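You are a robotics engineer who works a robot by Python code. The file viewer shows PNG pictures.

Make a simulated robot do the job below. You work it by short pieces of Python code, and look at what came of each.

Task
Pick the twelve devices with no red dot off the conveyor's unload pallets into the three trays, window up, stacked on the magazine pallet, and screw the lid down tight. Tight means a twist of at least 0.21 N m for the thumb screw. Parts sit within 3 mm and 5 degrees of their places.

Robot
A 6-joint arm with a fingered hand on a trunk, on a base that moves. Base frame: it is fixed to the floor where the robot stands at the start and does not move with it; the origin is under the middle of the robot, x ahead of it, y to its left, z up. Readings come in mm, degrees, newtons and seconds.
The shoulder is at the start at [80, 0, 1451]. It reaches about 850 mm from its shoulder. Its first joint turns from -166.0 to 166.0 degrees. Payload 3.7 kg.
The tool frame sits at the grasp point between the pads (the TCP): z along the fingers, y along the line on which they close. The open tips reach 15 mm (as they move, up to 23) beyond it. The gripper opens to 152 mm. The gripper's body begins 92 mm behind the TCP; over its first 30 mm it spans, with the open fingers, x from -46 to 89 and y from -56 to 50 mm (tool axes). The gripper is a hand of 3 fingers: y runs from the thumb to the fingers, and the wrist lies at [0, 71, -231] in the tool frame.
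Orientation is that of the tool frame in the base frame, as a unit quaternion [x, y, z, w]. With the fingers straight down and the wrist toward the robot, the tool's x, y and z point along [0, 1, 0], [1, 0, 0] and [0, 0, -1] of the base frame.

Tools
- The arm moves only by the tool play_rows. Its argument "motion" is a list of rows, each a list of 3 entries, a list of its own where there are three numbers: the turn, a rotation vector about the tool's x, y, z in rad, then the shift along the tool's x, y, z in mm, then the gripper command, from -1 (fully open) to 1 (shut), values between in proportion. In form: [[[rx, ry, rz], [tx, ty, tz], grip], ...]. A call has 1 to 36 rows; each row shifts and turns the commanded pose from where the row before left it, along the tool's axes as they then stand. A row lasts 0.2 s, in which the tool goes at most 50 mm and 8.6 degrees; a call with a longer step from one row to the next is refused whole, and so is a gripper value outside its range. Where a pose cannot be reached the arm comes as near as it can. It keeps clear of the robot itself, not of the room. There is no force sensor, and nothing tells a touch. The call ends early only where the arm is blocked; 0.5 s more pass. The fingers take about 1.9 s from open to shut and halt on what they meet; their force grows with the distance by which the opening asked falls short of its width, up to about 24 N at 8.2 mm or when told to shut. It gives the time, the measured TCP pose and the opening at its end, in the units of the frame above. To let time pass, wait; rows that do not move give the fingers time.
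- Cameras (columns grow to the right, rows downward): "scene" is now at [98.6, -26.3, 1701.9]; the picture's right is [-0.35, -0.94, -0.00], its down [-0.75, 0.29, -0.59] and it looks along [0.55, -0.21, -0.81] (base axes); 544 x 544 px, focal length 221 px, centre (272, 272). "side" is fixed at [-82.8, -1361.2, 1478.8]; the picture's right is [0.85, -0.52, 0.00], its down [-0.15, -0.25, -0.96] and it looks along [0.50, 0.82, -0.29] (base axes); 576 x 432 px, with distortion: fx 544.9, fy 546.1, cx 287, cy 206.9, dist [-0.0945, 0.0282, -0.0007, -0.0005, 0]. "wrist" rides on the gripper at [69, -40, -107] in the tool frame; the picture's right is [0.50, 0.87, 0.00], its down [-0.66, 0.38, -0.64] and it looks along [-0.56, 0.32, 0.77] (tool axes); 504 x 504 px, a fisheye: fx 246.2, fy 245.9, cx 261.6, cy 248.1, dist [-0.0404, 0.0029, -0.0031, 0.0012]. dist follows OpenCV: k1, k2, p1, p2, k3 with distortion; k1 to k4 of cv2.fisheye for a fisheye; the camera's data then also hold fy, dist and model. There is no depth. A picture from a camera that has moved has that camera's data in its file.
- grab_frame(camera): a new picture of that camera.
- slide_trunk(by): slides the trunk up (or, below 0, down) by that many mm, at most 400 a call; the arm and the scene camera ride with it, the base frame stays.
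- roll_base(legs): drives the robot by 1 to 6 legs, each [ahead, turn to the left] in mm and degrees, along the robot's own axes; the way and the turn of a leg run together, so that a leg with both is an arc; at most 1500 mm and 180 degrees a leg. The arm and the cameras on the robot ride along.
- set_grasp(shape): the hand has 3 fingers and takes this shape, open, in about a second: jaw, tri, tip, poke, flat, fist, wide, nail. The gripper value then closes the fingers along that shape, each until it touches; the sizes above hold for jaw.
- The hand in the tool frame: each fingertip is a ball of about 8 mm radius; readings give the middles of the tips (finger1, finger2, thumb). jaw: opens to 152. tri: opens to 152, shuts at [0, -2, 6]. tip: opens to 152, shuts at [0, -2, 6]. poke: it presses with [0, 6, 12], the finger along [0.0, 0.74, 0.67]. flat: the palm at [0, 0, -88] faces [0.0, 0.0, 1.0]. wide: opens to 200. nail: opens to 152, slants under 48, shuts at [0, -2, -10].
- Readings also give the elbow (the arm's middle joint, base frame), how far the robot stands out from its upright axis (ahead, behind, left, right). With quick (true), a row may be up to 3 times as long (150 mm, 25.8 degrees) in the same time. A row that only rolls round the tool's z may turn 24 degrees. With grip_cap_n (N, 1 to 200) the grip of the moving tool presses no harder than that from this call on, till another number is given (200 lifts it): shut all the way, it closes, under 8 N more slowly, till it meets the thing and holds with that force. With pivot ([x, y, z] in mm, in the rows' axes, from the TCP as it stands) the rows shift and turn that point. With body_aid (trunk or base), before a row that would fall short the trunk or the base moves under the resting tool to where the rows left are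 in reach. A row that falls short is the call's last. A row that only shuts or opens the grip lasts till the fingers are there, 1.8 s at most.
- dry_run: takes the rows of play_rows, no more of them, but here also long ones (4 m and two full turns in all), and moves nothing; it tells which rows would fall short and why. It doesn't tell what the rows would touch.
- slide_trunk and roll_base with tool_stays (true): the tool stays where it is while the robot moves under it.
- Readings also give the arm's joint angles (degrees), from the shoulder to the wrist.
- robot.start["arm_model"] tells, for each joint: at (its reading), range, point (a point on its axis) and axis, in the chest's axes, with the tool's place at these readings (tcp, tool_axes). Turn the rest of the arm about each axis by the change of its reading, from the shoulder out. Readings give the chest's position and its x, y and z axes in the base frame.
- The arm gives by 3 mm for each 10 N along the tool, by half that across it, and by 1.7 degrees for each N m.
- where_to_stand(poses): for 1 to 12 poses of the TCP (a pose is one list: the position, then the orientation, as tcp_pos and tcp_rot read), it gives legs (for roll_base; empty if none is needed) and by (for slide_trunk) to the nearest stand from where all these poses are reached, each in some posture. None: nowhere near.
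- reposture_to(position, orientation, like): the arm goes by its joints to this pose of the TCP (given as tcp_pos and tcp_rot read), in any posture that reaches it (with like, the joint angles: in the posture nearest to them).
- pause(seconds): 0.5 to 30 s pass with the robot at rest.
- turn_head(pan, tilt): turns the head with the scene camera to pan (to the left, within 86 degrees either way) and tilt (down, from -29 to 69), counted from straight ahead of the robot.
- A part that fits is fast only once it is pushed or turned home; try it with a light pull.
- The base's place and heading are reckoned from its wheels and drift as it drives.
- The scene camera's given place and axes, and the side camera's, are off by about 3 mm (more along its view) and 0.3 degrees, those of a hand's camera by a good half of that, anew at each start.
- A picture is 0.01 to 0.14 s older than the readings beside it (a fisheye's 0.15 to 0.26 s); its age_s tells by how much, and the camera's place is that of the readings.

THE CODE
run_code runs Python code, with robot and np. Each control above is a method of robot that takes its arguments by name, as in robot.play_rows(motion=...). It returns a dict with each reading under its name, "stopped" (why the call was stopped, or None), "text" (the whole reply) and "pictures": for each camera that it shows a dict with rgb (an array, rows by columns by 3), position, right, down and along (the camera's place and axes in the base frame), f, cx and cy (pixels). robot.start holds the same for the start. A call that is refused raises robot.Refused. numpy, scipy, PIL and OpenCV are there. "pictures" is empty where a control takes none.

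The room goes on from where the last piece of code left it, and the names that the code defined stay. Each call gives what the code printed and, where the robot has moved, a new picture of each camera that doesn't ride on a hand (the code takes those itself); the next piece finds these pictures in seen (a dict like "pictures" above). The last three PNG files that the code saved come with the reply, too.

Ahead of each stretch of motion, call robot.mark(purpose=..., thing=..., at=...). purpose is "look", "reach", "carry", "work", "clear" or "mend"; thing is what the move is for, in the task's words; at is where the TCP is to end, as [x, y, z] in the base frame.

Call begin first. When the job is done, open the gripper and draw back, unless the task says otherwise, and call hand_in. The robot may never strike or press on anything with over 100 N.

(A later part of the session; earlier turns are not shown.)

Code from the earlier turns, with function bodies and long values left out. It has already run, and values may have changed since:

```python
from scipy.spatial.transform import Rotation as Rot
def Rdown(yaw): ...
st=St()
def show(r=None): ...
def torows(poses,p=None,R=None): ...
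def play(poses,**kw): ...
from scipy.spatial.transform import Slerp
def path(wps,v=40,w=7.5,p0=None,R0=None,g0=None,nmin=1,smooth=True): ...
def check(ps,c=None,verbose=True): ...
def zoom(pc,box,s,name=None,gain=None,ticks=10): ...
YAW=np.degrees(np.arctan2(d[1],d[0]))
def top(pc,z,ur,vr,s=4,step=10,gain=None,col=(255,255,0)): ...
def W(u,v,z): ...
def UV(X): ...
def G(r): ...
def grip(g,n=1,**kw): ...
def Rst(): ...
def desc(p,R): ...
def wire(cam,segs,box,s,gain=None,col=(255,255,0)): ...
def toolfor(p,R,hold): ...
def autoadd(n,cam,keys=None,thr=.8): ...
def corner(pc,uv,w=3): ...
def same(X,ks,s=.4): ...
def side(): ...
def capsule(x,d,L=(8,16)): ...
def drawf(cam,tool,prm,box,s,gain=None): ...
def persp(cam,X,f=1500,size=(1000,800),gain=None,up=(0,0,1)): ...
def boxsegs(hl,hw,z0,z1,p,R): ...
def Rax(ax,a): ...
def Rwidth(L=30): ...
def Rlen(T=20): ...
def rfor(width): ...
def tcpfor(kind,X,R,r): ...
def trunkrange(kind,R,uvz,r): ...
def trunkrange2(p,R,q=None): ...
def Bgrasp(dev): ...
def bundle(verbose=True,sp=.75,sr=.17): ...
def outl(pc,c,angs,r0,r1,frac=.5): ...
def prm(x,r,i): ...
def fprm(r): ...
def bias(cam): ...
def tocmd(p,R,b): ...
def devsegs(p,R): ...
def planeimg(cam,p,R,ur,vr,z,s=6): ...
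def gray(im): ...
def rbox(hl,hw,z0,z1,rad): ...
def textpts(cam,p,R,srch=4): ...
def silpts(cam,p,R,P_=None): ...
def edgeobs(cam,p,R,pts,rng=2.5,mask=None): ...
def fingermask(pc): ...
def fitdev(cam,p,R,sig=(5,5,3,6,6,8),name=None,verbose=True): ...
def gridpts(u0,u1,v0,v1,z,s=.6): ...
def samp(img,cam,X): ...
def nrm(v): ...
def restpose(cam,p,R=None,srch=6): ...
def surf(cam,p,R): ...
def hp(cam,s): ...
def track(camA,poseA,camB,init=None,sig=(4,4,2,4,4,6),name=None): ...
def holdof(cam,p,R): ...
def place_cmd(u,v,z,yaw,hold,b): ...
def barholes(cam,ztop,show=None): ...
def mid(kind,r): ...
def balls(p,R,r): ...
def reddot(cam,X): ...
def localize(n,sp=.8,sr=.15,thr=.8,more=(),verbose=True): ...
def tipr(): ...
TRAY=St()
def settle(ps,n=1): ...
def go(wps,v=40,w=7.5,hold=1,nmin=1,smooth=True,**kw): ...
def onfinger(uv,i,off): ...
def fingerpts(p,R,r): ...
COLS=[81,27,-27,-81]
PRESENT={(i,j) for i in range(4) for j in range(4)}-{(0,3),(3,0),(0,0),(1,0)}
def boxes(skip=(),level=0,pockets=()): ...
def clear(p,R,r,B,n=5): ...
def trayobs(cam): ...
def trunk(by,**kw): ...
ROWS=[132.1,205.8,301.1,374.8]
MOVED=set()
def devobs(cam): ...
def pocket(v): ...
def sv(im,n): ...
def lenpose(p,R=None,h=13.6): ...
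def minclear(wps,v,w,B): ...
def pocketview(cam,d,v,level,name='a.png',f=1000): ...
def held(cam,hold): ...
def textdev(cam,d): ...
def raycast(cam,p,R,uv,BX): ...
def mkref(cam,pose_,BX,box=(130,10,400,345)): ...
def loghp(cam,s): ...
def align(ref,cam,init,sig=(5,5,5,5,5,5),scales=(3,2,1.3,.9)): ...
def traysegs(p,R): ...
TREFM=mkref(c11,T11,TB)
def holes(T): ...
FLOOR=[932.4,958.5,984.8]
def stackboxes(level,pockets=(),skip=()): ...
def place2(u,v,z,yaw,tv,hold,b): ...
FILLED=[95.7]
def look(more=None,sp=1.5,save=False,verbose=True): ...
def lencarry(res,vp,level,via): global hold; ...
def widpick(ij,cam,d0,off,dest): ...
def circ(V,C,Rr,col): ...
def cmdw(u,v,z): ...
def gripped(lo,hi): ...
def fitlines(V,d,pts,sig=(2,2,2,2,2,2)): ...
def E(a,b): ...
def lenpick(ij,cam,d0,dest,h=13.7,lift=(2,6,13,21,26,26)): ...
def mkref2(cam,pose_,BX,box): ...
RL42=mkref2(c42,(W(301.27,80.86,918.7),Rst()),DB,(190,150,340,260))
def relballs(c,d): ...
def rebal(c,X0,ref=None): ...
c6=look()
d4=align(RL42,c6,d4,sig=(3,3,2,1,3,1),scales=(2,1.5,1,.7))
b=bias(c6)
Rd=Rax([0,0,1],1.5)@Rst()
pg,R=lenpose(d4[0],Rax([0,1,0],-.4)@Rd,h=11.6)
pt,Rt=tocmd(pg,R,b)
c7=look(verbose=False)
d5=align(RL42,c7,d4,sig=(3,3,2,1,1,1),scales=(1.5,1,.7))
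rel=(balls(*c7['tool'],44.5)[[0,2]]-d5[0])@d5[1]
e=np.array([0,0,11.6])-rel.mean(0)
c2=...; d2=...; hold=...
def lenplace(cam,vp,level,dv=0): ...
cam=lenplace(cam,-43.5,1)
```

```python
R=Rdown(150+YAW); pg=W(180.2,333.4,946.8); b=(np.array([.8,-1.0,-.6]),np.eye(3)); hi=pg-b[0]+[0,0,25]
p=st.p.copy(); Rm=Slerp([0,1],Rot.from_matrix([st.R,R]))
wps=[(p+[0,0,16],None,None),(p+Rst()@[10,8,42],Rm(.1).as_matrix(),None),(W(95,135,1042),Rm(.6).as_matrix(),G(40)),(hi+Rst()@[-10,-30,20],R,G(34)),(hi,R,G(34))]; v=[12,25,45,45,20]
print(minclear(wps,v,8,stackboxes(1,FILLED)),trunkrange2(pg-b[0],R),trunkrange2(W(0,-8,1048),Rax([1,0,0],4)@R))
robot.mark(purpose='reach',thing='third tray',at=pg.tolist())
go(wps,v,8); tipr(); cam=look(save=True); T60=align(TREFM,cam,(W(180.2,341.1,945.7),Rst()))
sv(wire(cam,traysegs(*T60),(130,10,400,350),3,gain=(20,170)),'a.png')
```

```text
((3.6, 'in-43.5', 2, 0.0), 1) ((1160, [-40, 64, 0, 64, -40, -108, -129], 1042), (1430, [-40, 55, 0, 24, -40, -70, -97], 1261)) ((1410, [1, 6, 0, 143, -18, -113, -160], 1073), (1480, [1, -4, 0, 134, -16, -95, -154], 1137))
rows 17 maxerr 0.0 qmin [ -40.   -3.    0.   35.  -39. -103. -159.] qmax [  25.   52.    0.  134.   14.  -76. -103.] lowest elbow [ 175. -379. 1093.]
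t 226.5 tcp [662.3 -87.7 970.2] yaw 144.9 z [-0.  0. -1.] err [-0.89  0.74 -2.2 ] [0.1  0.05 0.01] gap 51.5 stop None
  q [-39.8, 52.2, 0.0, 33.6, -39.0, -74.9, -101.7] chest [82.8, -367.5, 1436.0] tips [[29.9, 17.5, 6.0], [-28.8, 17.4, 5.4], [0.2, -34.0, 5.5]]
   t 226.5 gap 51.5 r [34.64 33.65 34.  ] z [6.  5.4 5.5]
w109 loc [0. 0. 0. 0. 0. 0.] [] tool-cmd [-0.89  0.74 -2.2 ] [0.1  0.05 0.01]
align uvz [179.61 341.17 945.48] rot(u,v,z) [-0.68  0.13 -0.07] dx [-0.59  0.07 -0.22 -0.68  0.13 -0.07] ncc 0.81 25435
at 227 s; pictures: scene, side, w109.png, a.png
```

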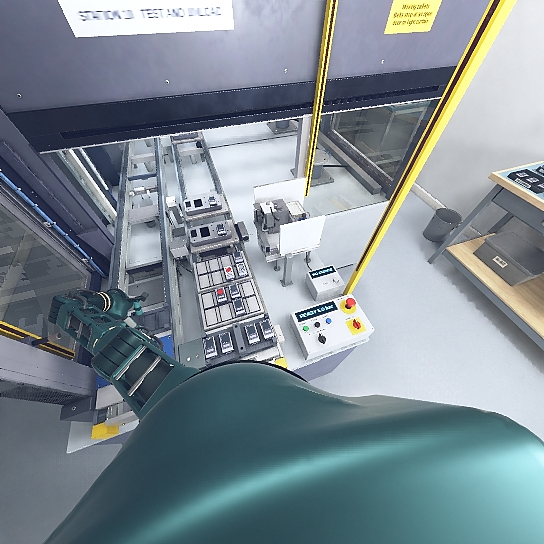

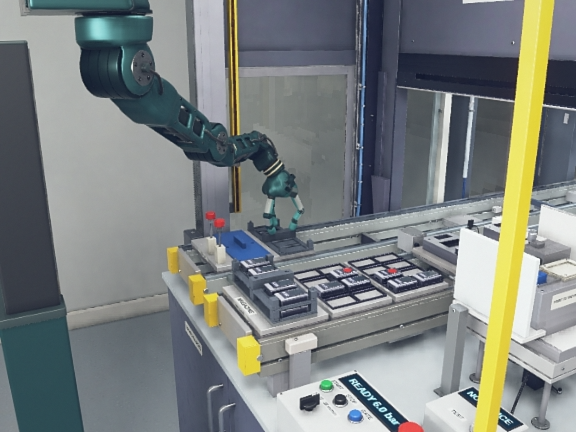

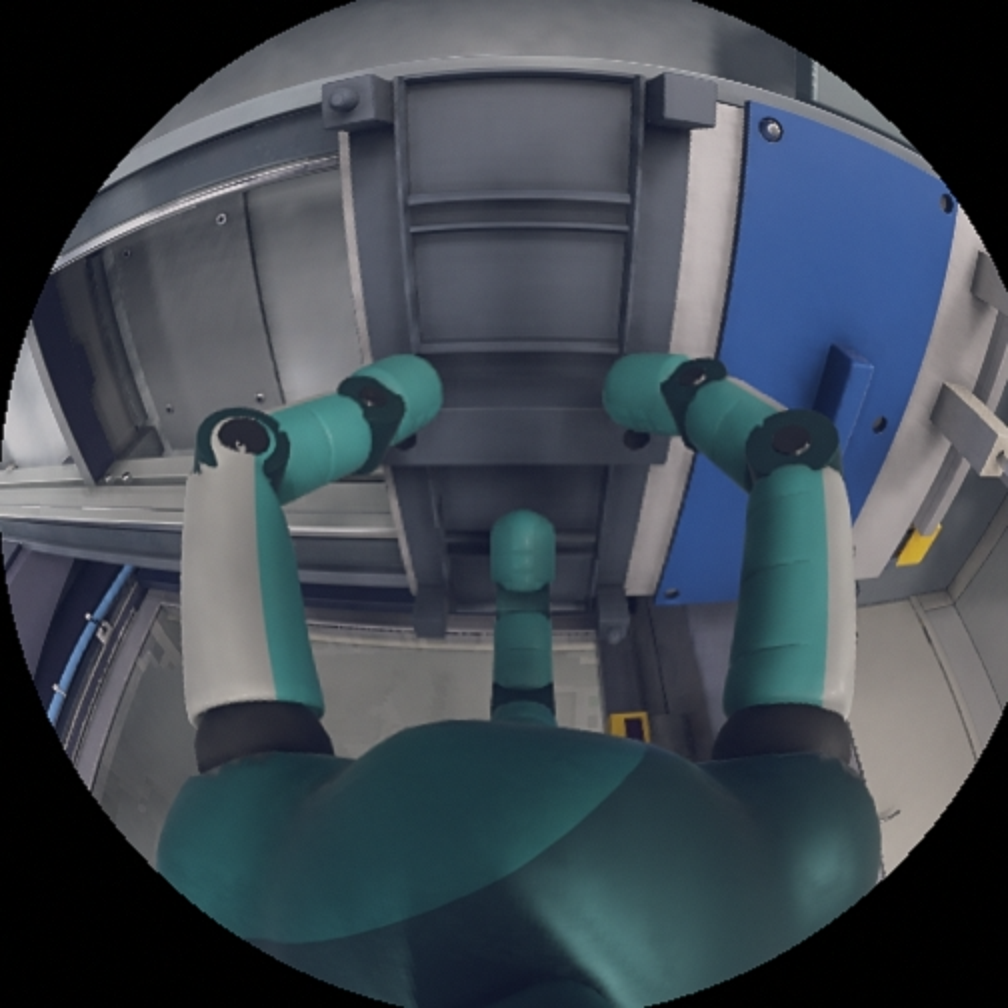

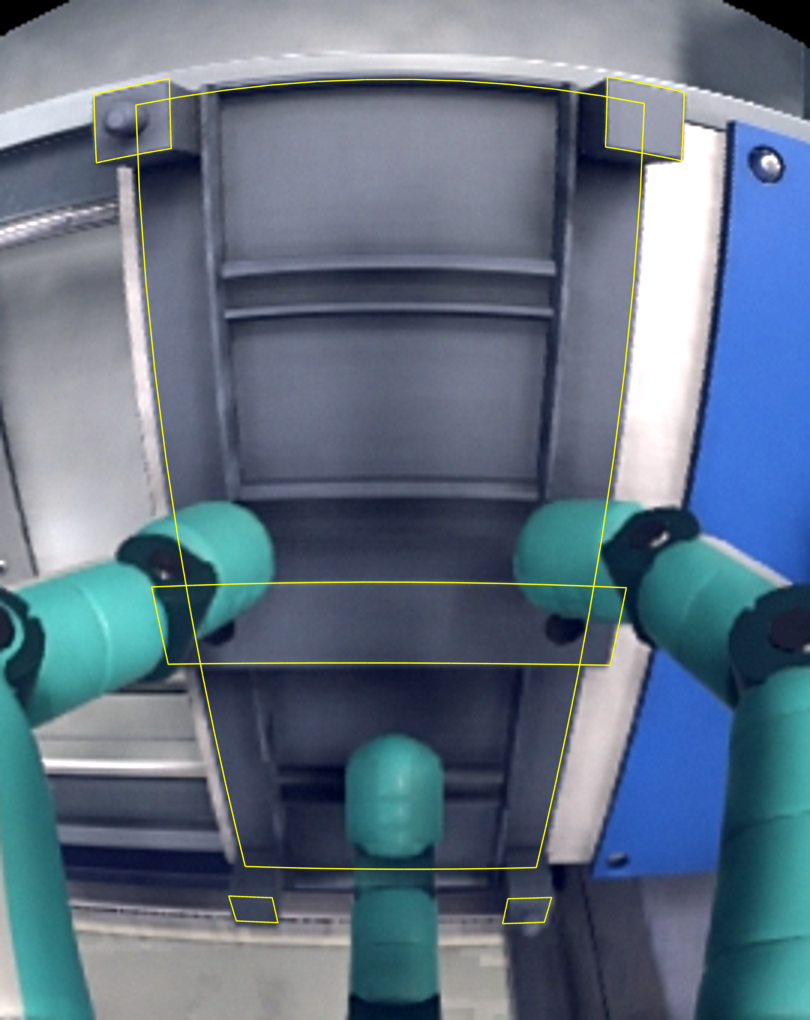

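```python
b=bias(cam); pg=T60[0]+Rst()@[.1,-7.8,.7]; pt=pg-b[0]; print(pt-st.p)
ps=[(pt+[0,0,d],st.R,st.g) for d in (18,11,5,1.5,0,0)]; e,Q,EL=check(ps); print(robot.dry_run(motion=torows(ps))['text'][:300])
play(ps); show(); tipr()
cam=look(verbose=False); T61=align(TREFM,cam,T60); rel=Rst().T@(T61[0]-cam['tool'][0]); print('tray-tcp',rel)
if abs(rel[2]+.8)<1.5 and abs(rel[1]-8)<2:
    grip(G(21.5),3,grip_cap_n=200); tipr(); T=np.linalg.norm(np.array(st.r['fingertips'])[:,:2],axis=1)
    if T[0]<20 and T[2]<20:
        robot.mark(purpose='carry',thing='third tray',at=W(0,-8,1009).tolist())
        p=st.p.copy(); play([(p+[0,0,d],st.R,st.g) for d in (2,6,12,19,25,28,28)]); show(); tipr()
        cam=look(verbose=False); T62=align(TREFM,cam,(cam['tool'][0]+Rst()@[0,8.8,-.3],Rax([1,0,0],-3.3)@Rst())); print('tray-tcp',Rst().T@(T62[0]-cam['tool'][0]))
        sv(wire(cam,traysegs(*T62),(130,10,400,350),3,gain=(20,170)),'a.png')
```

```text
[  1.2   -1.73 -24.02]
rows 6 maxerr 0.0 qmin [ -40.   52.    0.   20.  -41.  -74. -101.] qmax [-40.  56.   0.  33. -39. -68. -96.] lowest elbow [ 398. -201. 1255.]
every row is in reach
fingertips at the last pose, as now bent (base frame): [[633.0, -106.0, 939.0], [667.0, -58.0, 939.0], [692.0, -111.0, 939.0]]
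t 228.4 tcp [661.7 -90.6 945.4] yaw 144.8 z [-0.  0. -1.] err [-2.69 -0.42 -2.98] [ 0.1   0.05 -0.09] gap 51.7 stop None
  q [-39.6, 58.1, 0.0, 15.0, -42.0, -65.2, -93.2] chest [81.8, -368.0, 1436.6] tips [[28.9, 17.2, 6.1], [-28.8, 17.4, 5.4], [0.2, -34.0, 5.5]]
   t 228.4 gap 51.7 r [33.63 33.65 34.  ] z [6.1 5.4 5.5]
align uvz [179.1  340.4  945.47] rot(u,v,z) [-0.57  0.2  -0.18] dx [-0.51 -0.76 -0.02  0.11  0.07 -0.11] ncc 0.84 25065
tray-tcp [1.08 8.36 0.07]
t 229.7 tcp [663.  -89.9 944.5] yaw 144.7 z [-0.  0. -1.] err [-1.39  0.28 -3.88] [ 0.05  0.15 -0.2 ] gap 38.9 stop None
  q [-39.6, 57.9, 0.0, 15.2, -42.0, -65.2, -93.1] chest [82.8, -365.3, 1436.9] tips [[17.6, 11.6, 3.6], [-21.8, 12.1, 4.5], [0.3, -22.8, 4.0]]
   t 229.7 gap 38.9 r [21.08 24.93 22.8 ] z [3.6 4.5 4. ]
at 230 s; pictures: scene, side
```

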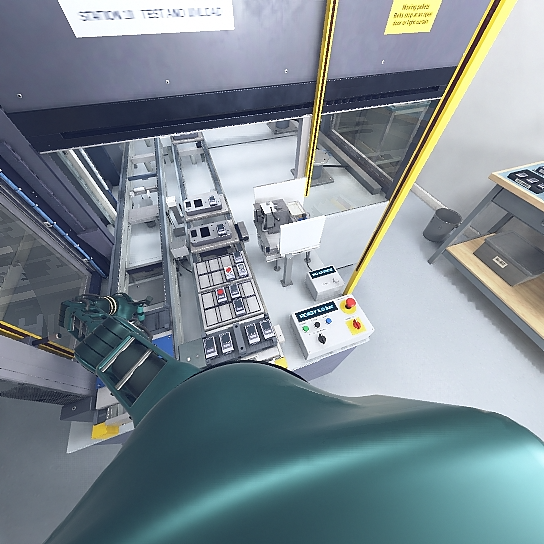

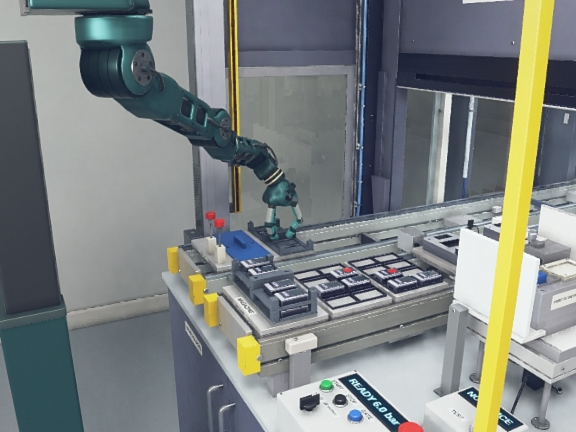

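```python
robot.mark(purpose='mend',thing='third tray',at=(st.p+[0,0,2.5]).tolist())
p=st.p+Rst()@[.6,0,2.6]; play([(st.p,st.R,G(29)),(p,st.R,G(29)),(p,st.R,G(29)),(p,st.R,G(21.5)),(p,st.R,G(21.5)),(p,st.R,G(21.5))]); show(); tipr()
cam=look(verbose=False); T61=align(TREFM,cam,T60); print('tray-tcp',Rst().T@(T61[0]-cam['tool'][0]))
T=np.linalg.norm(np.array(st.r['fingertips'])[:,:2],axis=1)
if T[0]<19.5 and T[2]<19.5:
    robot.mark(purpose='carry',thing='third tray',at=W(0,-8,1009).tolist())
    p=st.p.copy(); play([(p+[0,0,d],st.R,st.g) for d in (2,6,12,19,25,28,28)]); show(); tipr()
    cam=look(verbose=False); T62=align(TREFM,cam,(cam['tool'][0]+Rst()@[0,8.8,-.8],Rax([1,0,0],-3.3)@Rst())); print('tray-tcp',Rst().T@(T62[0]-cam['tool'][0]))
    sv(wire(cam,traysegs(*T62),(130,10,400,350),3,gain=(20,170)),'a.png')
```

```text
t 233.1 tcp [664.6 -89.7 946. ] yaw 144.7 z [-0.  0. -1.] err [-0.39  0.53 -4.98] [ 0.05  0.15 -0.2 ] gap 32.0 stop None
  q [-39.5, 57.7, 0.0, 16.4, -41.7, -65.8, -94.0] chest [84.4, -367.1, 1436.7] tips [[13.8, 8.1, 3.1], [-22.2, 12.8, 5.8], [-0.2, -17.2, 3.3]]
   t 233.1 gap 32.0 r [16.   25.63 17.2 ] z [3.1 5.8 3.3]
align uvz [180.68 341.45 945.9 ] rot(u,v,z) [-1.34  0.06 -0.36] dx [ 1.08  0.28  0.41 -0.66 -0.07 -0.29] ncc 0.85 26273
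tray-tcp [-0.15  8.25 -0.1 ]
t 234.7 tcp [665.3 -90.7 975.5] yaw 144.7 z [-0. -0. -1.] err [ 0.31 -0.47 -3.48] [-0.    0.26 -0.2 ] gap 32.0 stop None
  q [-39.5, 51.6, 0.0, 36.2, -38.7, -76.3, -103.3] chest [82.4, -365.7, 1437.8] tips [[13.0, 7.5, 2.2], [-22.2, 12.8, 5.8], [0.8, -15.8, 2.3]]
   t 234.7 gap 32.0 r [15.01 25.63 15.82] z [2.2 5.8 2.3]
align uvz [181.57 341.37 974.73] rot(u,v,z) [-4.61  1.06 -1.11] dx [-0.05  0.3   0.03 -1.31  1.03 -1.14] ncc 0.86 26384
tray-tcp [-0.05  9.1  -0.77]
at 235 s; pictures: scene, side, a.png
```

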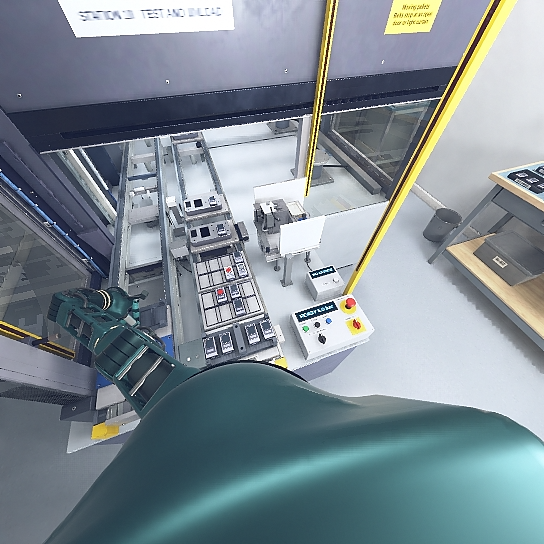

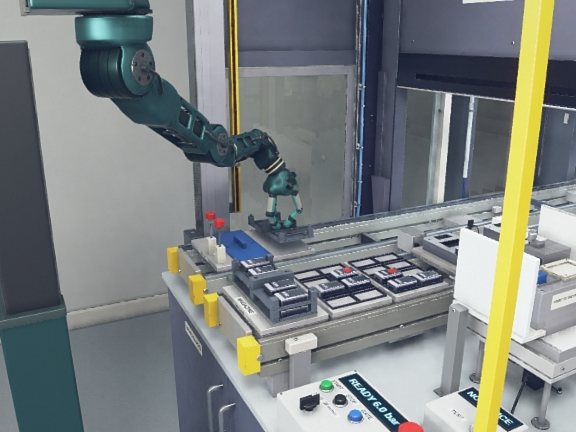

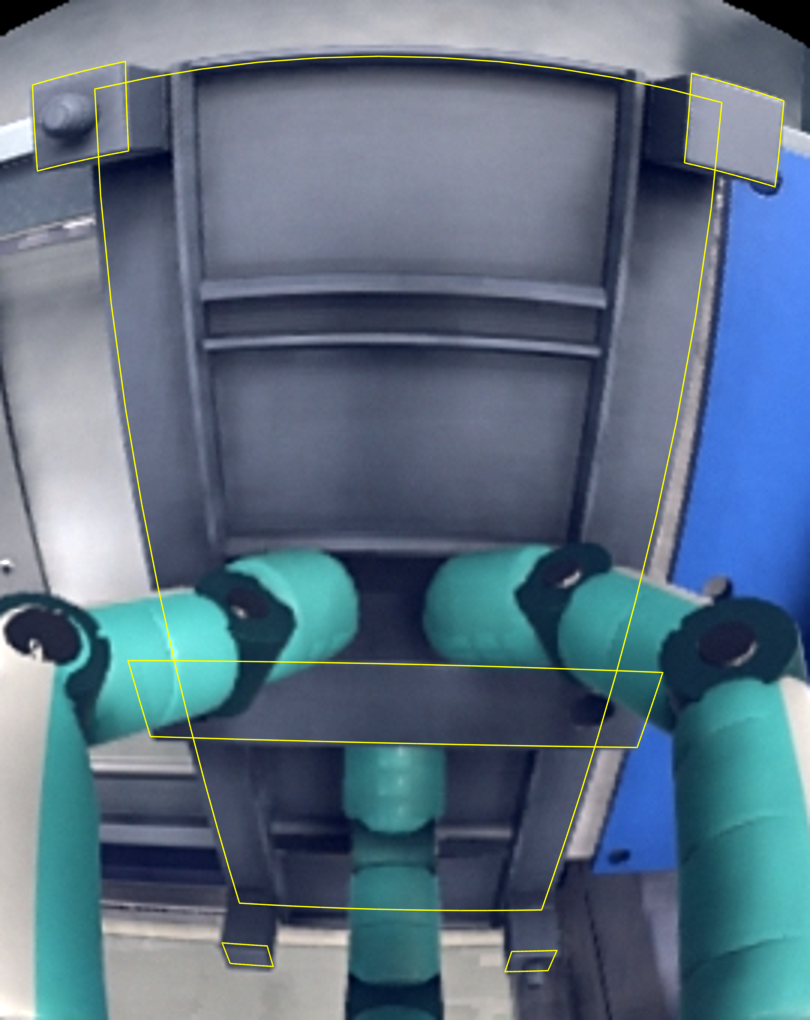

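```python
hold=holdof(cam,*T62); b=(np.array([.3,-1.2,-1.0]),np.eye(3))
pt,Rt=tocmd(*toolfor(W(*TRAY.c,1007.8+12),Rax([0,0,1],TRAY.yaw)@Rax([1,0,0],.7)@Rst(),hold),b)
go([(W(174,230,1030),Rt,None),(W(70,45,1044),Rt,None),(pt+[0,0,10],Rt,None),(pt,Rt,None)],v=[35,40,30,8]); tipr()
cam=look(sp=1.2); T63=align(TREFM,cam,held(cam,hold)); holes(T63)
sv(wire(cam,traysegs(*T63),(100,0,430,350),3,gain=(20,200)),'a.png'); zoom(side(),(215,230,345,330),8,'b.png');
```

```text
rows 16 maxerr 0.0 qmin [ -38.   -3.    0.   46.  -37. -103. -156.] qmax [   2.   48.    0.  139.  -14.  -80. -108.] lowest elbow [ 179. -372. 1095.]
t 238.0 tcp [ 452.4 -413.1 1018.3] yaw 145.2 z [ 0.02  0.09 -1.  ] err [-0.96  0.56 -2.43] [-0.04  0.36 -0.19] gap 31.6 stop None
  q [2.0, -3.2, 0.0, 137.3, -14.3, -98.1, -155.6] chest [82.8, -367.9, 1436.1] tips [[13.0, 7.5, 2.2], [-22.2, 12.8, 5.8], [0.8, -15.8, 2.3]]
   t 238.0 gap 31.6 r [15.01 25.63 15.82] z [2.2 5.8 2.3]
w113 loc [ 0.51 -0.38  1.63  0.01 -0.13  0.04] [('R1', 0.3), ('02', 0.1), ('02', 0.1)] tool-cmd [-0.45  0.18 -0.8 ] [-0.03  0.23 -0.15]
align uvz [  -1.05    0.95 1020.84] rot(u,v,z) [ 0.36 -1.09 -1.05] dx [ 0.09  0.04  0.85 -0.3  -1.31 -0.41] ncc 0.93 25991
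  hole [  41.46 -107.98  994.38] pin [  42.75 -109.08  981.6 ]
  hole [-42.54 110.2  994.11] pin [-43.35 108.28 981.6 ]
at 238 s; pictures: scene, side, a.png, b.png
```

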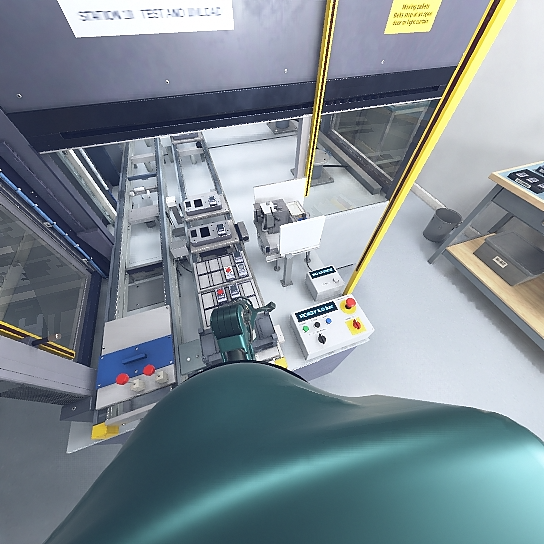

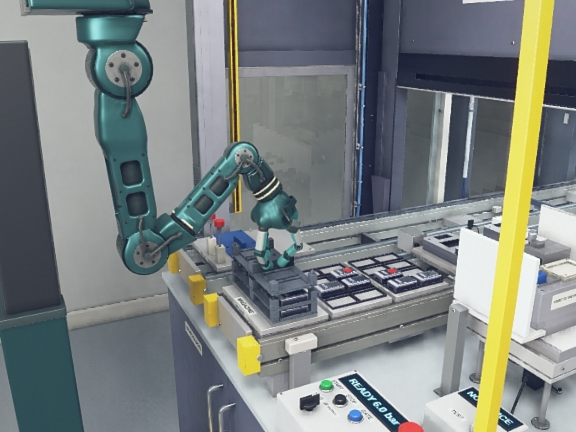

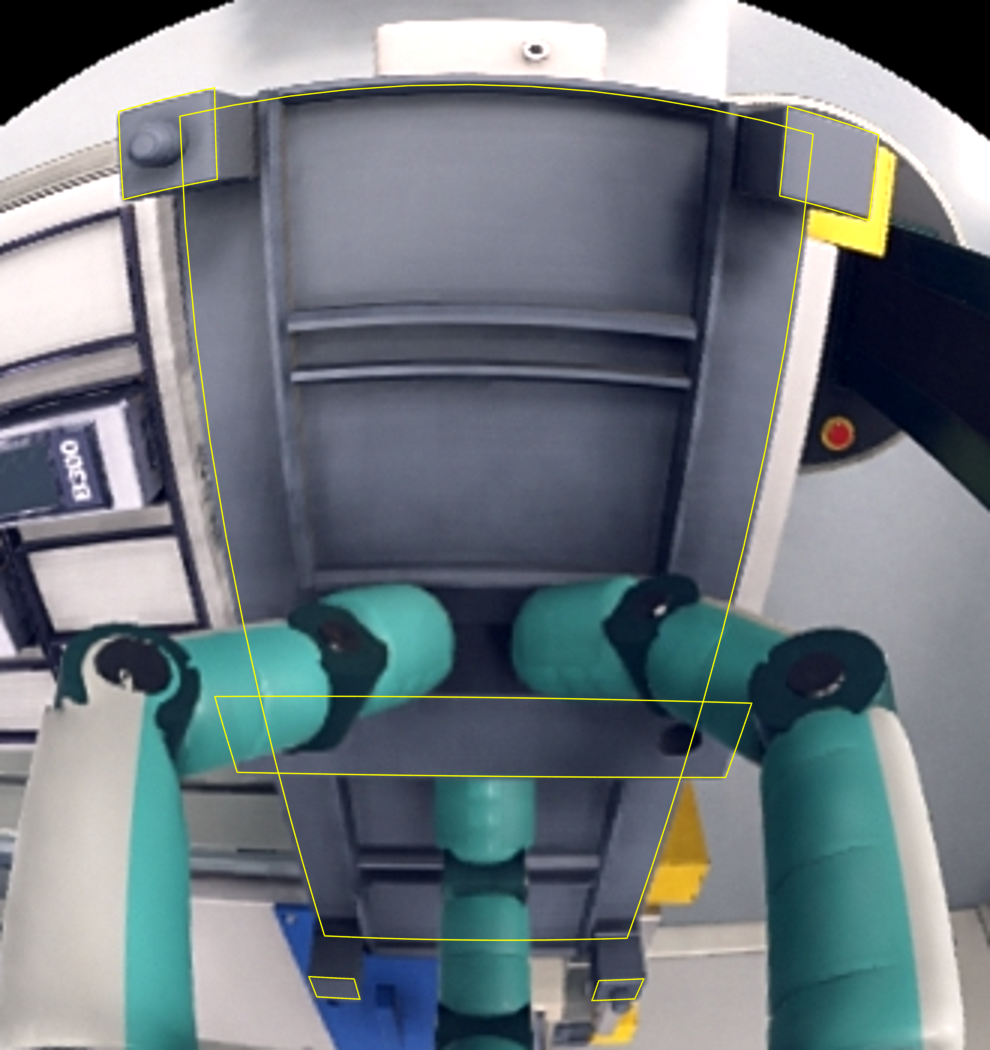

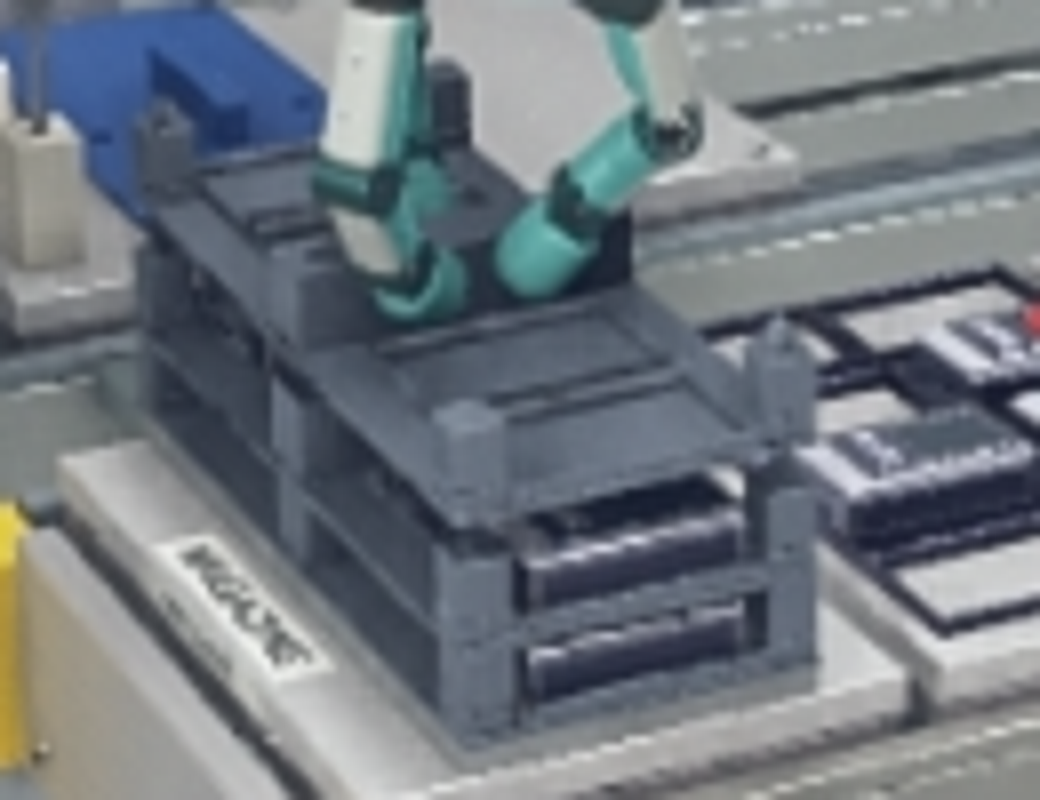

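```python
hold=holdof(cam,*T63); b=bias(cam)
pt,Rt=tocmd(*toolfor(W(-.4,.3,1007.8),Rax([0,0,1],-.45)@Rax([0,1,0],.2)@Rax([1,0,0],-.1)@Rst(),hold),b)
play([(pt+[0,0,d],Rt,st.g) for d in (11.5,9,6.5,4,1.5,-.6,-.6)]); show()
cam=look(sp=1.2); T64=align(TREFM,cam,held(cam,hold)); holes(T64); print('in hand',Rst().T@(T64[0]-held(cam,hold)[0]))
zoom(side(),(215,230,345,330),8,'b.png');
```

```text
t 239.6 tcp [ 452.  -414.8 1006.4] yaw 146.0 z [-0.01  0.09 -1.  ] err [-2.02 -0.43 -0.76] [0.17 0.23 0.03] gap 31.8 stop None
  q [2.1, -3.3, 0.0, 134.6, -14.0, -96.3, -156.1] chest [82.4, -368.0, 1436.2] tips [[12.7, 7.1, 2.0], [-22.2, 12.8, 5.8], [-0.1, -14.9, 1.7]]
w114 loc [ 1.03 -1.02 -0.28 -0.03  0.03 -0.  ] [('R1', 0.1), ('02', 0.1), ('02', 0.1)] tool-cmd [-0.99 -1.44 -1.04] [0.13 0.26 0.03]
align uvz [  -0.72   -1.13 1007.31] rot(u,v,z) [-0.44  0.21 -0.41] dx [ 0.1   0.24  0.32 -0.5  -0.03 -0.14] ncc 0.93 26135
  hole [  42.41 -109.95  981.39] pin [  42.75 -109.08  981.6 ]
  hole [-44.05 107.27 980.03] pin [-43.35 108.28 981.6 ]
in hand [0.1  0.24 0.32]
at 240 s; pictures: scene, side, b.png
```

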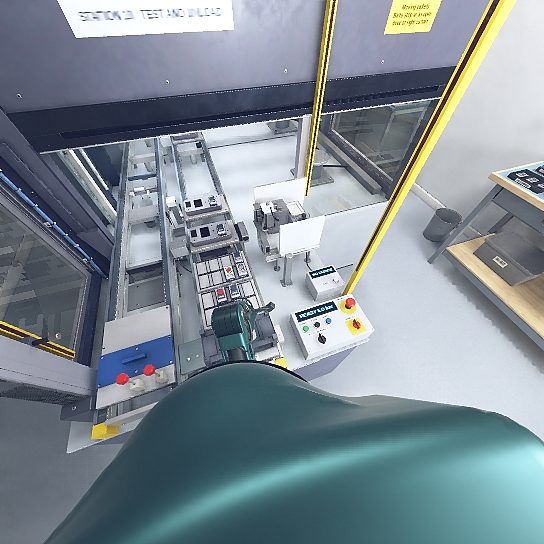

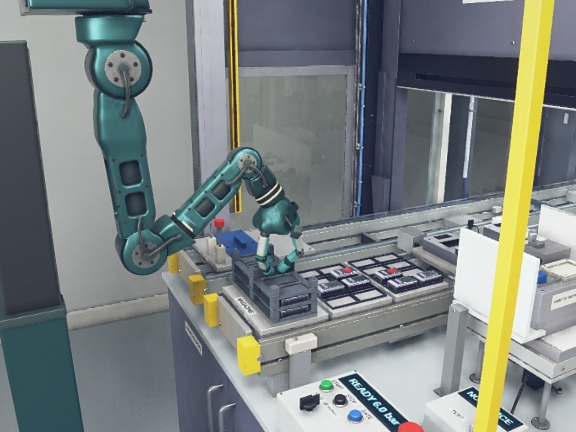

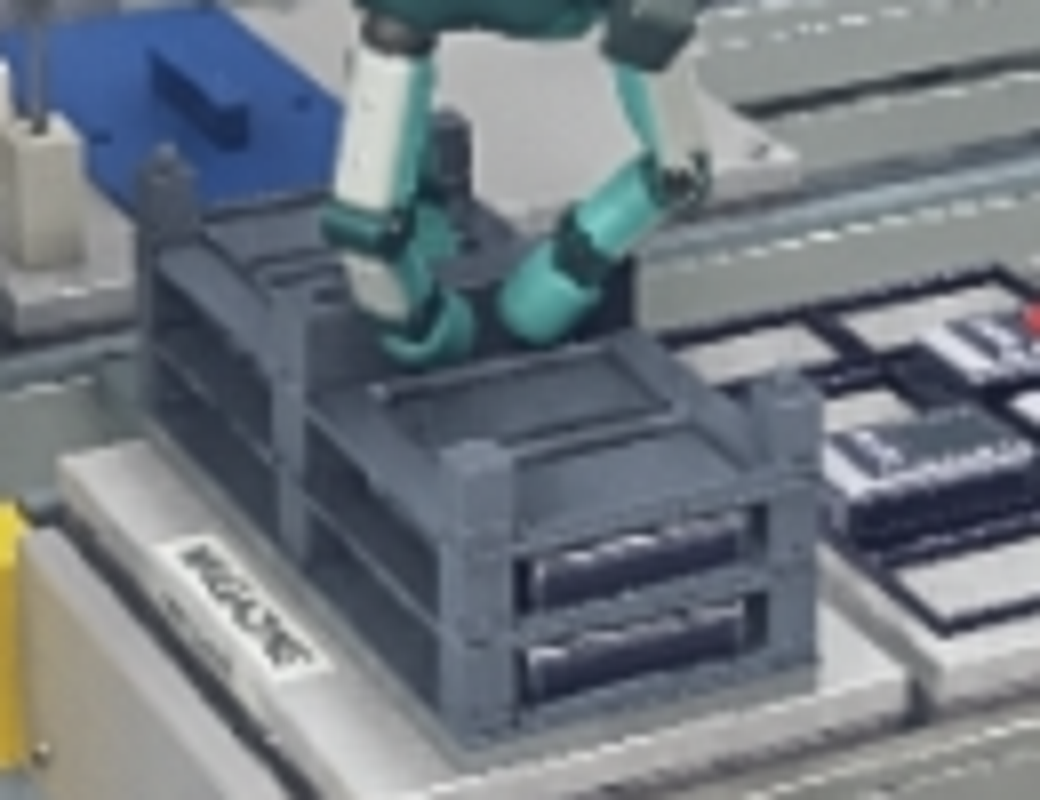

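```python
play([(st.p+Rst()@[.7,1.5,0],st.R,st.g)]*2)
robot.mark(purpose='clear',thing='third tray',at=(st.p+[0,0,25]).tolist())
grip(G(31),2); tipr()
cam=look(sp=1.2); T65=align(TREFM,cam,T64); holes(T65); print(barholes(cam,1007.7))
FLOOR[2]=984.7; TRAY.top=1007.8; FILLED=[]
for lean in (0,3,5):
    R=Rax([0,1,0],lean)@Rdown(120+YAW); mid_=balls(np.zeros(3),R,29)[1:].mean(0); pB=W(123.5+15.8,-27,930.5)-mid_
    print(lean,UV(pB),UV(balls(pB,R,31.5)).ravel(),trunkrange2(pB,R),clear(pB,R,[31.5]*3,stackboxes(2),4))
for u in (135,145,155):
    pg,R=lenpose(W(u,-54-6.5,924.1),h=11.5); print(u,trunkrange2(pg,R),clear(pg,R,[48.7]*3,stackboxes(2,skip=[(0,2)]),4))
for off in (5,6.5,8):
    pg,R=lenpose(W(*pocket(95.4-off),FLOOR[2]),Rax([0,0,1],TRAY.yaw)@Rst(),h=11.5); print(off,trunkrange2(pg+[0,0,30],R),clear(pg,R,[44]*3,stackboxes(2),4),clear(pg,R,[48.7]*3,stackboxes(2),3))
```

```text
t 241.6 tcp [ 455.2 -414.7 1007.9] yaw 145.8 z [-0.    0.08 -1.  ] err [ 0.35 -1.76  0.74] [-0.18 -0.08 -0.09] gap 44.3 stop None
  q [1.5, -3.3, 0.0, 134.6, -14.5, -96.0, -155.6] chest [82.1, -367.4, 1437.2] tips [[21.8, 12.4, 3.7], [-22.6, 12.9, 5.0], [-0.7, -27.3, 4.0]]
   t 241.6 gap 44.3 r [25.08 26.02 27.31] z [3.7 5.  4. ]
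w115 loc [-0.75  1.3   0.05  0.03 -0.    0.1 ] [('R1', 0.2), ('02', 0.1), ('02', 0.0)] tool-cmd [-0.4  -0.46  0.79] [-0.16 -0.09  0.01]
align uvz [  -0.37    0.14 1007.6 ] rot(u,v,z) [-0.47  0.36 -0.42] dx [ 0.35  1.27  0.29 -0.03  0.15 -0.01] ncc 0.92 24976
  hole [  42.67 -108.7   981.62] pin [  42.75 -109.08  981.6 ]
  hole [-43.75 108.53 980.38] pin [-43.35 108.28 981.6 ]
{'TF': array([37.43, -0.17,  0.9 ]), 'TN': array([-38.6,   0. ,   0.9])}
0 [123.5  -27.   939.02] [ 89.4  -27.   930.42 140.55   2.53 930.42 140.55 -56.53 930.42] ((1280, [-3, 27, 0, 112, -39, -114, -141], 992), (1480, [-3, 15, 0, 85, -36, -82, -116], 1158)) [(1.1, 'stack', 0, 2.0), (1.2, 'd02', 0, 0.0), (5.0, 'win02', 1, 0.0), (8.8, 'bar', 0, 2.0)]
3 [123.97 -27.   939.84] [ 89.46 -27.   933.04 140.54   2.53 930.36 140.54 -56.53 930.36] ((1290, [-2, 28, 0, 109, -39, -114, -141], 1005), (1480, [-2, 17, 0, 83, -35, -84, -118], 1163)) [(1.1, 'd02', 0, 0.0), (4.3, 'stack', 0, 2.0), (5.0, 'win02', 1, 0.0), (10.9, 'bar', 0, 2.0)]
5 [124.3  -27.   940.36] [ 89.58 -27.   934.77 140.54   2.53 930.32 140.54 -56.53 930.32] ((1300, [-2, 28, 0, 106, -39, -113, -140], 1016), (1480, [-2, 18, 0, 81, -35, -85, -119], 1167)) [(1.0, 'd02', 0, 0.0), (5.0, 'win02', 2, 0.0), (6.8, 'stack', 0, 2.0), (12.5, 'bar', 0, 2.0)]
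135 ((1250, [19, 32, 0, 114, 12, -114, -151], 979), (1480, [19, 15, 0, 86, 12, -70, -161], 1159)) [(8.2, 'd12', 2, 0.0), (11.6, 'win12', 2, 0.0), (14.1, 'stack', 0, 2.0), (15.2, 'post1-1', 0, 2.0)]
145 ((1240, [19, 34, 0, 112, 12, -114, -151], 978), (1480, [19, 17, 0, 84, 12, -69, -160], 1163)) [(8.2, 'd12', 2, 0.0), (11.0, 'win12', 2, 0.0), (24.1, 'stack', 0, 2.0), (24.9, 'post1-1', 0, 2.0)]
155 ((1240, [18, 36, 0, 110, 12, -112, -151], 982), (1480, [18, 18, 0, 81, 12, -68, -160], 1167)) [(8.2, 'd12', 2, 0.0), (11.0, 'win12', 2, 0.0), (26.9, 'd11', 1, 0.0), (31.5, 'win11', 1, 0.0)]
5 ((1410, [-7, 4, 0, 141, -3, -112, -135], 1072), (1480, [-7, -5, 0, 132, -3, -94, -134], 1137)) [(0.3, 'post-11', 0, 0.0), (1.0, 'post11', 2, 0.0), (1.7, 'stack', 0, 0.0), (4.7, 'pin-1', 0, 0.0)] [(0.7, 'stack', 0, 0.0), (2.4, 'post-11', 0, 0.0), (3.2, 'post11', 2, 0.0)]
6.5 ((1410, [-7, 4, 0, 142, -3, -112, -136], 1072), (1480, [-7, -5, 0, 132, -3, -94, -135], 1137)) [(1.7, 'stack', 0, 0.0), (1.8, 'post-11', 0, 0.0), (2.5, 'post11', 2, 0.0), (6.2, 'pin-1', 0, 0.0)] [(0.7, 'stack', 0, 0.0), (3.9, 'post-11', 0, 0.0), (4.7, 'post11', 2, 0.0)]
8 ((1410, [-6, 4, 0, 142, -3, -112, -136], 1072), (1480, [-6, -5, 0, 132, -3, -94, -135], 1137)) [(1.7, 'stack', 0, 0.0), (3.3, 'post-11', 0, 0.0), (4.0, 'post11', 2, 0.0), (7.7, 'pin-1', 0, 0.0)] [(0.7, 'stack', 0, 0.0), (5.4, 'post-11', 0, 0.0), (6.2, 'post11', 2, 0.0)]
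at 242 s; pictures: scene, side
```

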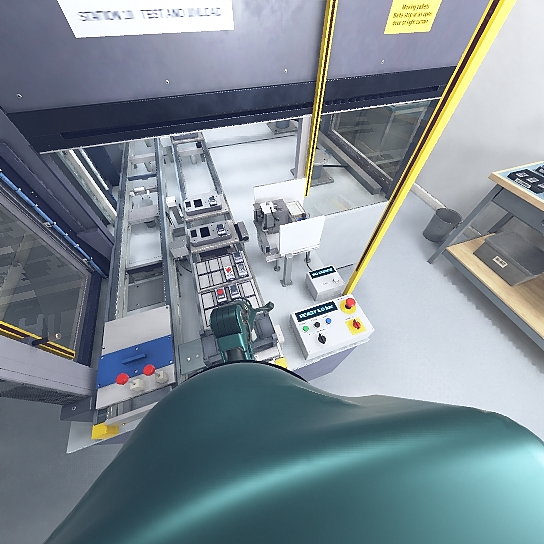

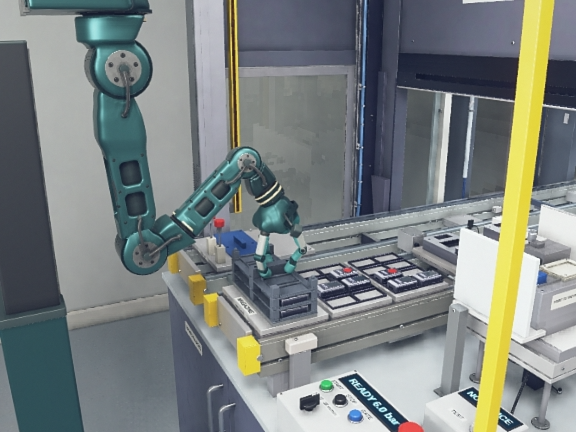

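```python
TRAY.c=np.array([-.4,0.]); TRAY.yaw=-.4
RB3=Rax([0,1,0],3)@Rdown(120+YAW); midB=balls(np.zeros(3),RB3,29)[1:].mean(0); pB=W(123.3+15.8,-27,931.8)-midB; b=(np.array([1.2,-.6,-1.2]),np.eye(3))
p=st.p.copy(); hi=pB-b[0]+[0,0,21]; wps=[(p+[0,0,14],None,G(32)),(p+Rst()@[14,0,30],None,None),(W(88,-20,1034),Rax([0,1,0],2)@Rdown(130+YAW),None),(hi+Rst()@[0,0,40],RB3,None),(hi,RB3,None)]; v=[12,20,35,30,18]
ps=path(wps,v,7.5); print([clear(p_,R_,[32]*3,stackboxes(2),1)[0][:2] for p_,R_,g_ in ps])
robot.mark(purpose='reach',thing='device with no red dot',at=pB.tolist())
go(wps,v); tipr(); cam=look([devobs,trayobs],save=True); d0=restpose(cam,W(ROWS[0],COLS[2],918.7)); dn=restpose(cam,W(ROWS[1],COLS[2],918.7)); print(UV(balls(*cam['tool'],32)))
```

```text
[(2.6, 'bar'), (2.9, 'bar'), (12.2, 'bar'), (13.5, 'bar'), (14.1, 'bar'), (14.1, 'bar'), (19.3, 'bar'), (18.9, 'bar'), (14.4, 'bar'), (11.1, 'bar'), (9.5, 'stack')]
rows 12 maxerr 0.0 qmin [  -3.   -3.    0.   95.  -36. -105. -157.] qmax [   1.   20.    0.  136.  -14.  -95. -126.] lowest elbow [ 180. -374. 1095.]
t 244.2 tcp [ 574.7 -444.4  960.7] yaw 115.0 z [-0.05  0.   -1.  ] err [ 0.37 -1.65 -2.64] [-0.01  0.12  0.21] gap 47.9 stop None
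  q [-2.3, 18.2, 0.0, 94.7, -35.1, -94.6, -126.0] chest [82.7, -368.0, 1437.1] tips [[27.7, 16.2, 5.5], [-27.1, 15.9, 6.0], [0.0, -31.6, 6.0]]
   t 244.2 gap 47.9 r [32.09 31.42 31.6 ] z [5.5 6.  6. ]
w116 loc [ 1.05 -0.03  1.53 -0.12  0.19  0.  ] [('labFR', 0.6), ('R1', 0.4), ('02', 0.5), ('02', 0.5), ('11', 0.1), ('11', 0.1), ('12', 0.0), ('12', 0.1), ('TF', 1.5)] tool-cmd [ 1.42 -1.68 -1.11] [-0.13  0.31  0.21]
rest uvz [132.37 -26.78 918.7 ] rot(u,v,z) [ 0.    0.   -0.06] ncc 0.96 seen 1.00
rest uvz [205.85 -27.2  918.7 ] rot(u,v,z) [ 0.    0.   -0.46] ncc 0.92 seen 1.00
[[ 89.05 -28.2  955.62]
 [140.75   1.94 952.55]
 [140.97 -57.99 952.72]]
at 244 s; pictures: scene, side, w116.png
```

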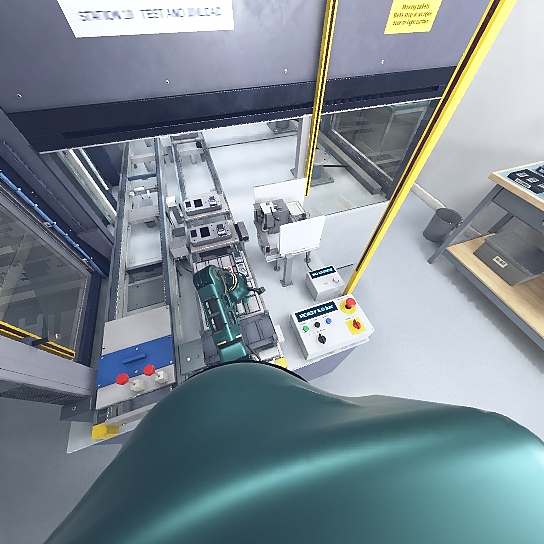

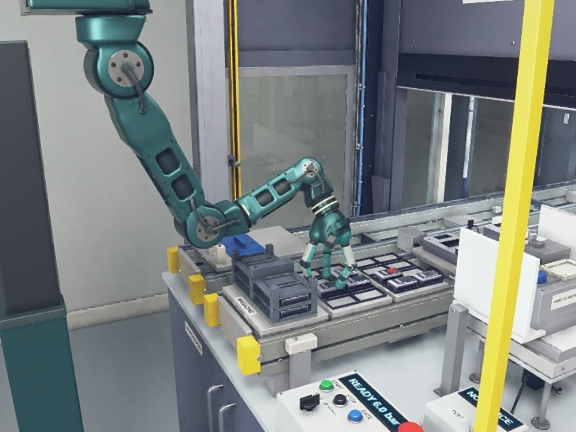

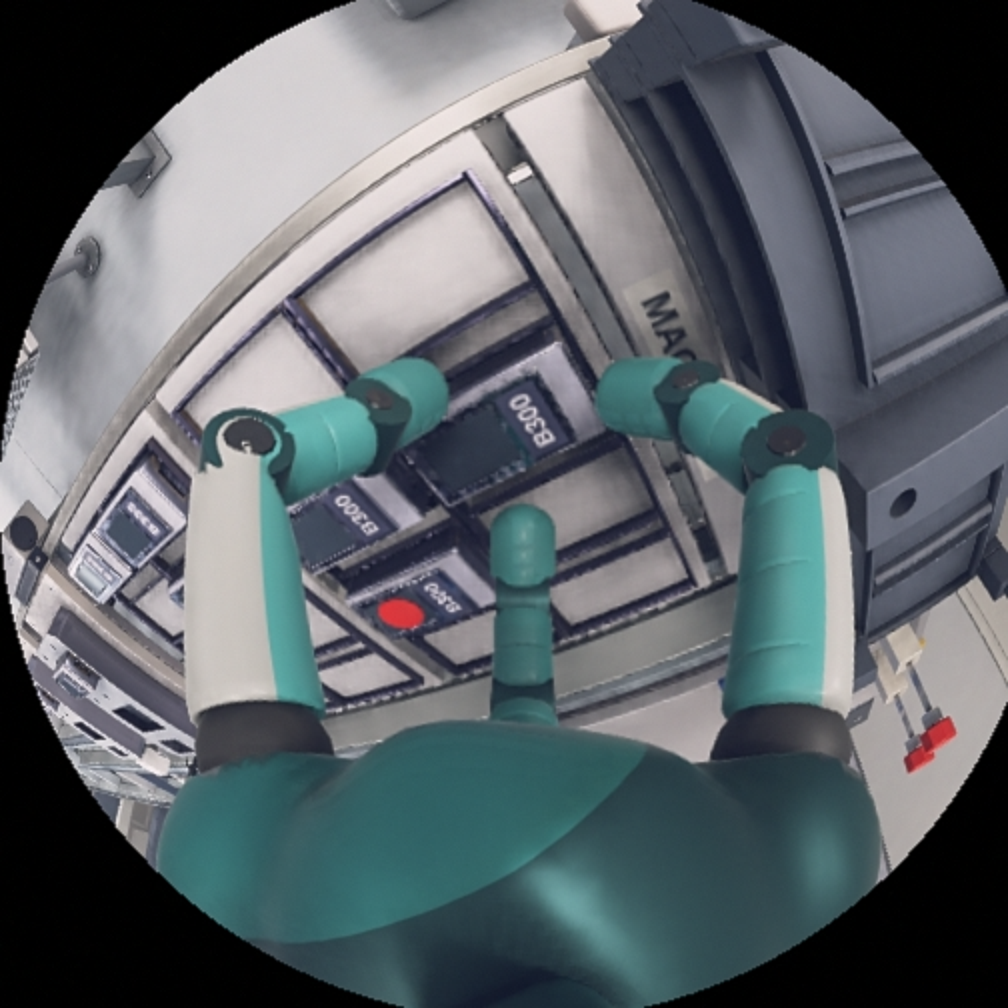

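```python
cam=localize('w116',more=[devobs],sp=1.5); d0=restpose(cam,d0[0]); print(barholes(cam,1007.8),barholes(cam,1006.8))
b=bias(cam); pB=d0[0]+Rst()@[-8.8+15.8,0,13.1]-midB; pt,Rt=tocmd(pB,RB3,b); print(pt-st.p)
play([(pt+[0,0,d],Rt,st.g) for d in (15,10,6,3,1,0,0)]); show(); tipr()
cam=look(); d0=restpose(cam,d0[0]); print(UV(balls(*cam['tool'],32)).ravel())
```

```text
w116 loc [ 0.74 -0.27  1.49 -0.03 -0.04  0.07] [('labFR', 0.1), ('R1', 0.3), ('02', 0.0), ('02', 0.0), ('11', 0.2), ('11', 0.2), ('12', 0.1), ('12', 0.2)] tool-cmd [ 1.11 -1.92 -1.15] [-0.04  0.08  0.27]
rest uvz [132.17 -27.02 918.7 ] rot(u,v,z) [ 0.    0.   -0.02] ncc 0.96 seen 1.00
{'TF': array([37.43, -2.5 ,  0.98])} {'TF': array([36.43, -1.  ,  0.97])}
[  0.15   1.3  -21.05]
t 245.7 tcp [ 574.3 -443.2  943.8] yaw 114.4 z [-0.05 -0.   -1.  ] err [-0.18 -1.75  1.52] [-0.58 -0.14 -0.21] gap 48.3 stop None
  q [-2.7, 17.5, 0.0, 91.6, -35.8, -91.7, -123.0] chest [82.2, -367.9, 1437.1] tips [[27.7, 16.2, 5.5], [-27.1, 15.9, 6.0], [0.0, -31.6, 6.0]]
   t 245.7 gap 48.3 r [32.09 31.42 31.6 ] z [5.5 6.  6. ]
w117 loc [ 0.62 -0.33 -2.   -0.02 -0.01  0.21] [('labFR', 0.0), ('R1', 0.3), ('02', 0.1), ('02', 0.1), ('12', 0.1), ('12', 0.1)] tool-cmd [ 0.44 -2.08 -0.48] [-0.6  -0.15 -0.  ]
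rest uvz [132.11 -26.95 918.7 ] rot(u,v,z) [0.   0.   0.09] ncc 0.97 seen 1.00
[ 88.21 -27.13 934.84 140.19   2.56 932.11 139.91 -57.37 932.67]
at 246 s; pictures: scene, side
```

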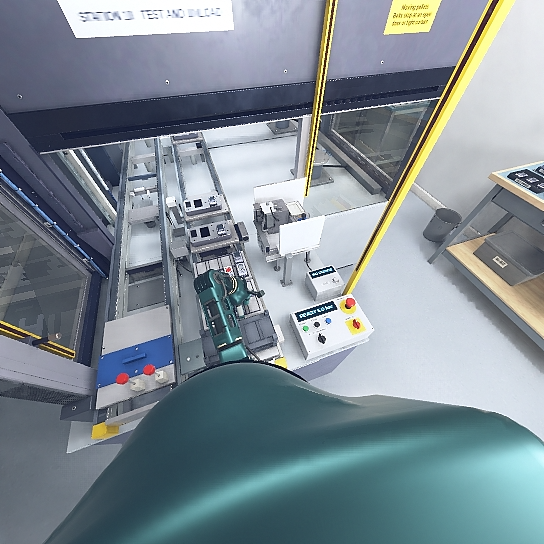

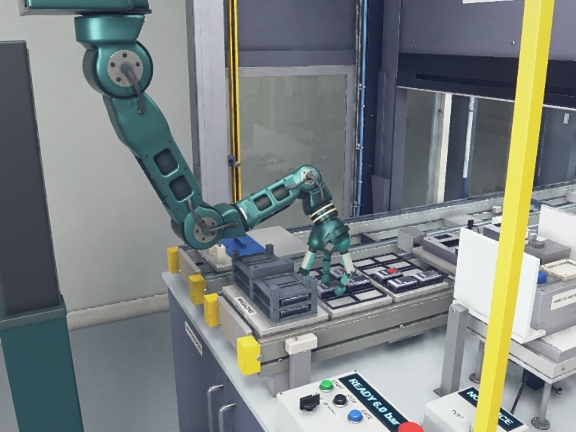

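```python
TRAY.top=1007.4; FLOOR[2]=984.4
c0_=cam; p=st.p+Rst()@[.4,.5,-1.0]; play([(st.p,st.R,G(29)),(p,st.R,G(25)),(p,st.R,G(25)),(p,st.R,G(25))],grip_cap_n=6); show(); tipr()
MOVED.add((0,2)); c1=look(); d1=track(c0_,d0,c1,init=d0,sig=(1.5,2,1,2,2,2)); print(UV(balls(*c1['tool'],29)).ravel())
T=np.linalg.norm(np.array(st.r['fingertips'])[:,:2],axis=1)
if T.max()<30.3:
    PRESENT.discard((0,2)); robot.mark(purpose='carry',thing='device with no red dot',at=(st.p+Rst()@[12,-27,6]).tolist())
    p=st.p.copy(); play([(p+[0,0,d],st.R,st.g) for d in (2.5,5.5,8.5,11,12,12)]); show(); tipr(); c2=look()
    d2=track(c1,d1,c2,name='a.png'); print(textdev(c2,d2))
```

```text
t 247.1 tcp [ 574.6 -441.1  940. ] yaw 114.6 z [-0.05  0.01 -1.  ] err [-0.32 -0.11 -1.28] [-0.01 -0.02  0.  ] gap 43.6 stop None
  q [-2.6, 17.4, 0.0, 91.3, -35.3, -91.5, -123.0] chest [82.3, -367.4, 1437.0] tips [[24.3, 14.1, 5.7], [-23.7, 14.1, 4.9], [0.3, -28.4, 5.5]]
   t 247.1 gap 43.6 r [28.09 27.58 28.4 ] z [5.7 4.9 5.5]
w118 loc [ 0.12 -0.57 -0.92 -0.05 -0.02  0.14] [('labFR', 0.1), ('R1', 0.2), ('11', 0.2), ('12', 0.1), ('12', 0.1)] tool-cmd [-0.2  -0.68 -2.2 ] [-0.06 -0.04  0.15]
held uvz [133.28 -25.16 917.57] rot(u,v,z) [ 0.84 -0.04  0.21] moved in hand [ 1.16  1.61 -1.13  0.84 -0.04  0.12] ncc 0.87
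[ 90.82 -25.33 932.16 138.22   1.93 929.77 138.1  -52.81 929.79]
t 248.6 tcp [ 575.2 -443.   949.9] yaw 114.5 z [-0.05  0.01 -1.  ] err [ 0.28 -2.01 -3.38] [-0.04  0.09 -0.11] gap 42.0 stop None
  q [-2.6, 17.9, 0.0, 92.9, -35.3, -93.3, -124.1] chest [81.6, -367.7, 1435.8] tips [[22.8, 13.3, 4.7], [-22.8, 14.1, 5.5], [-0.5, -28.7, 5.5]]
   t 248.6 gap 42.0 r [26.4  26.81 28.7 ] z [4.7 5.5 5.5]
w119 loc [ 1.26  0.87 -0.99 -0.03 -0.01  0.15] [('labFR', 0.2), ('labFR2', 0.1), ('R1', 0.3), ('12', 0.1), ('12', 0.1)] tool-cmd [ 1.54 -1.14 -4.37] [-0.07  0.08  0.05]
held uvz [136.28 -24.57 924.64] rot(u,v,z) [1.15 2.03 0.22] moved in hand [ 1.71  0.83 -2.74  0.33  1.96  0.13] ncc 0.87
[[0.1, 0.16, 0.96], [0.13, 0.04, 0.97]]
at 249 s; pictures: scene, side, a.png
```

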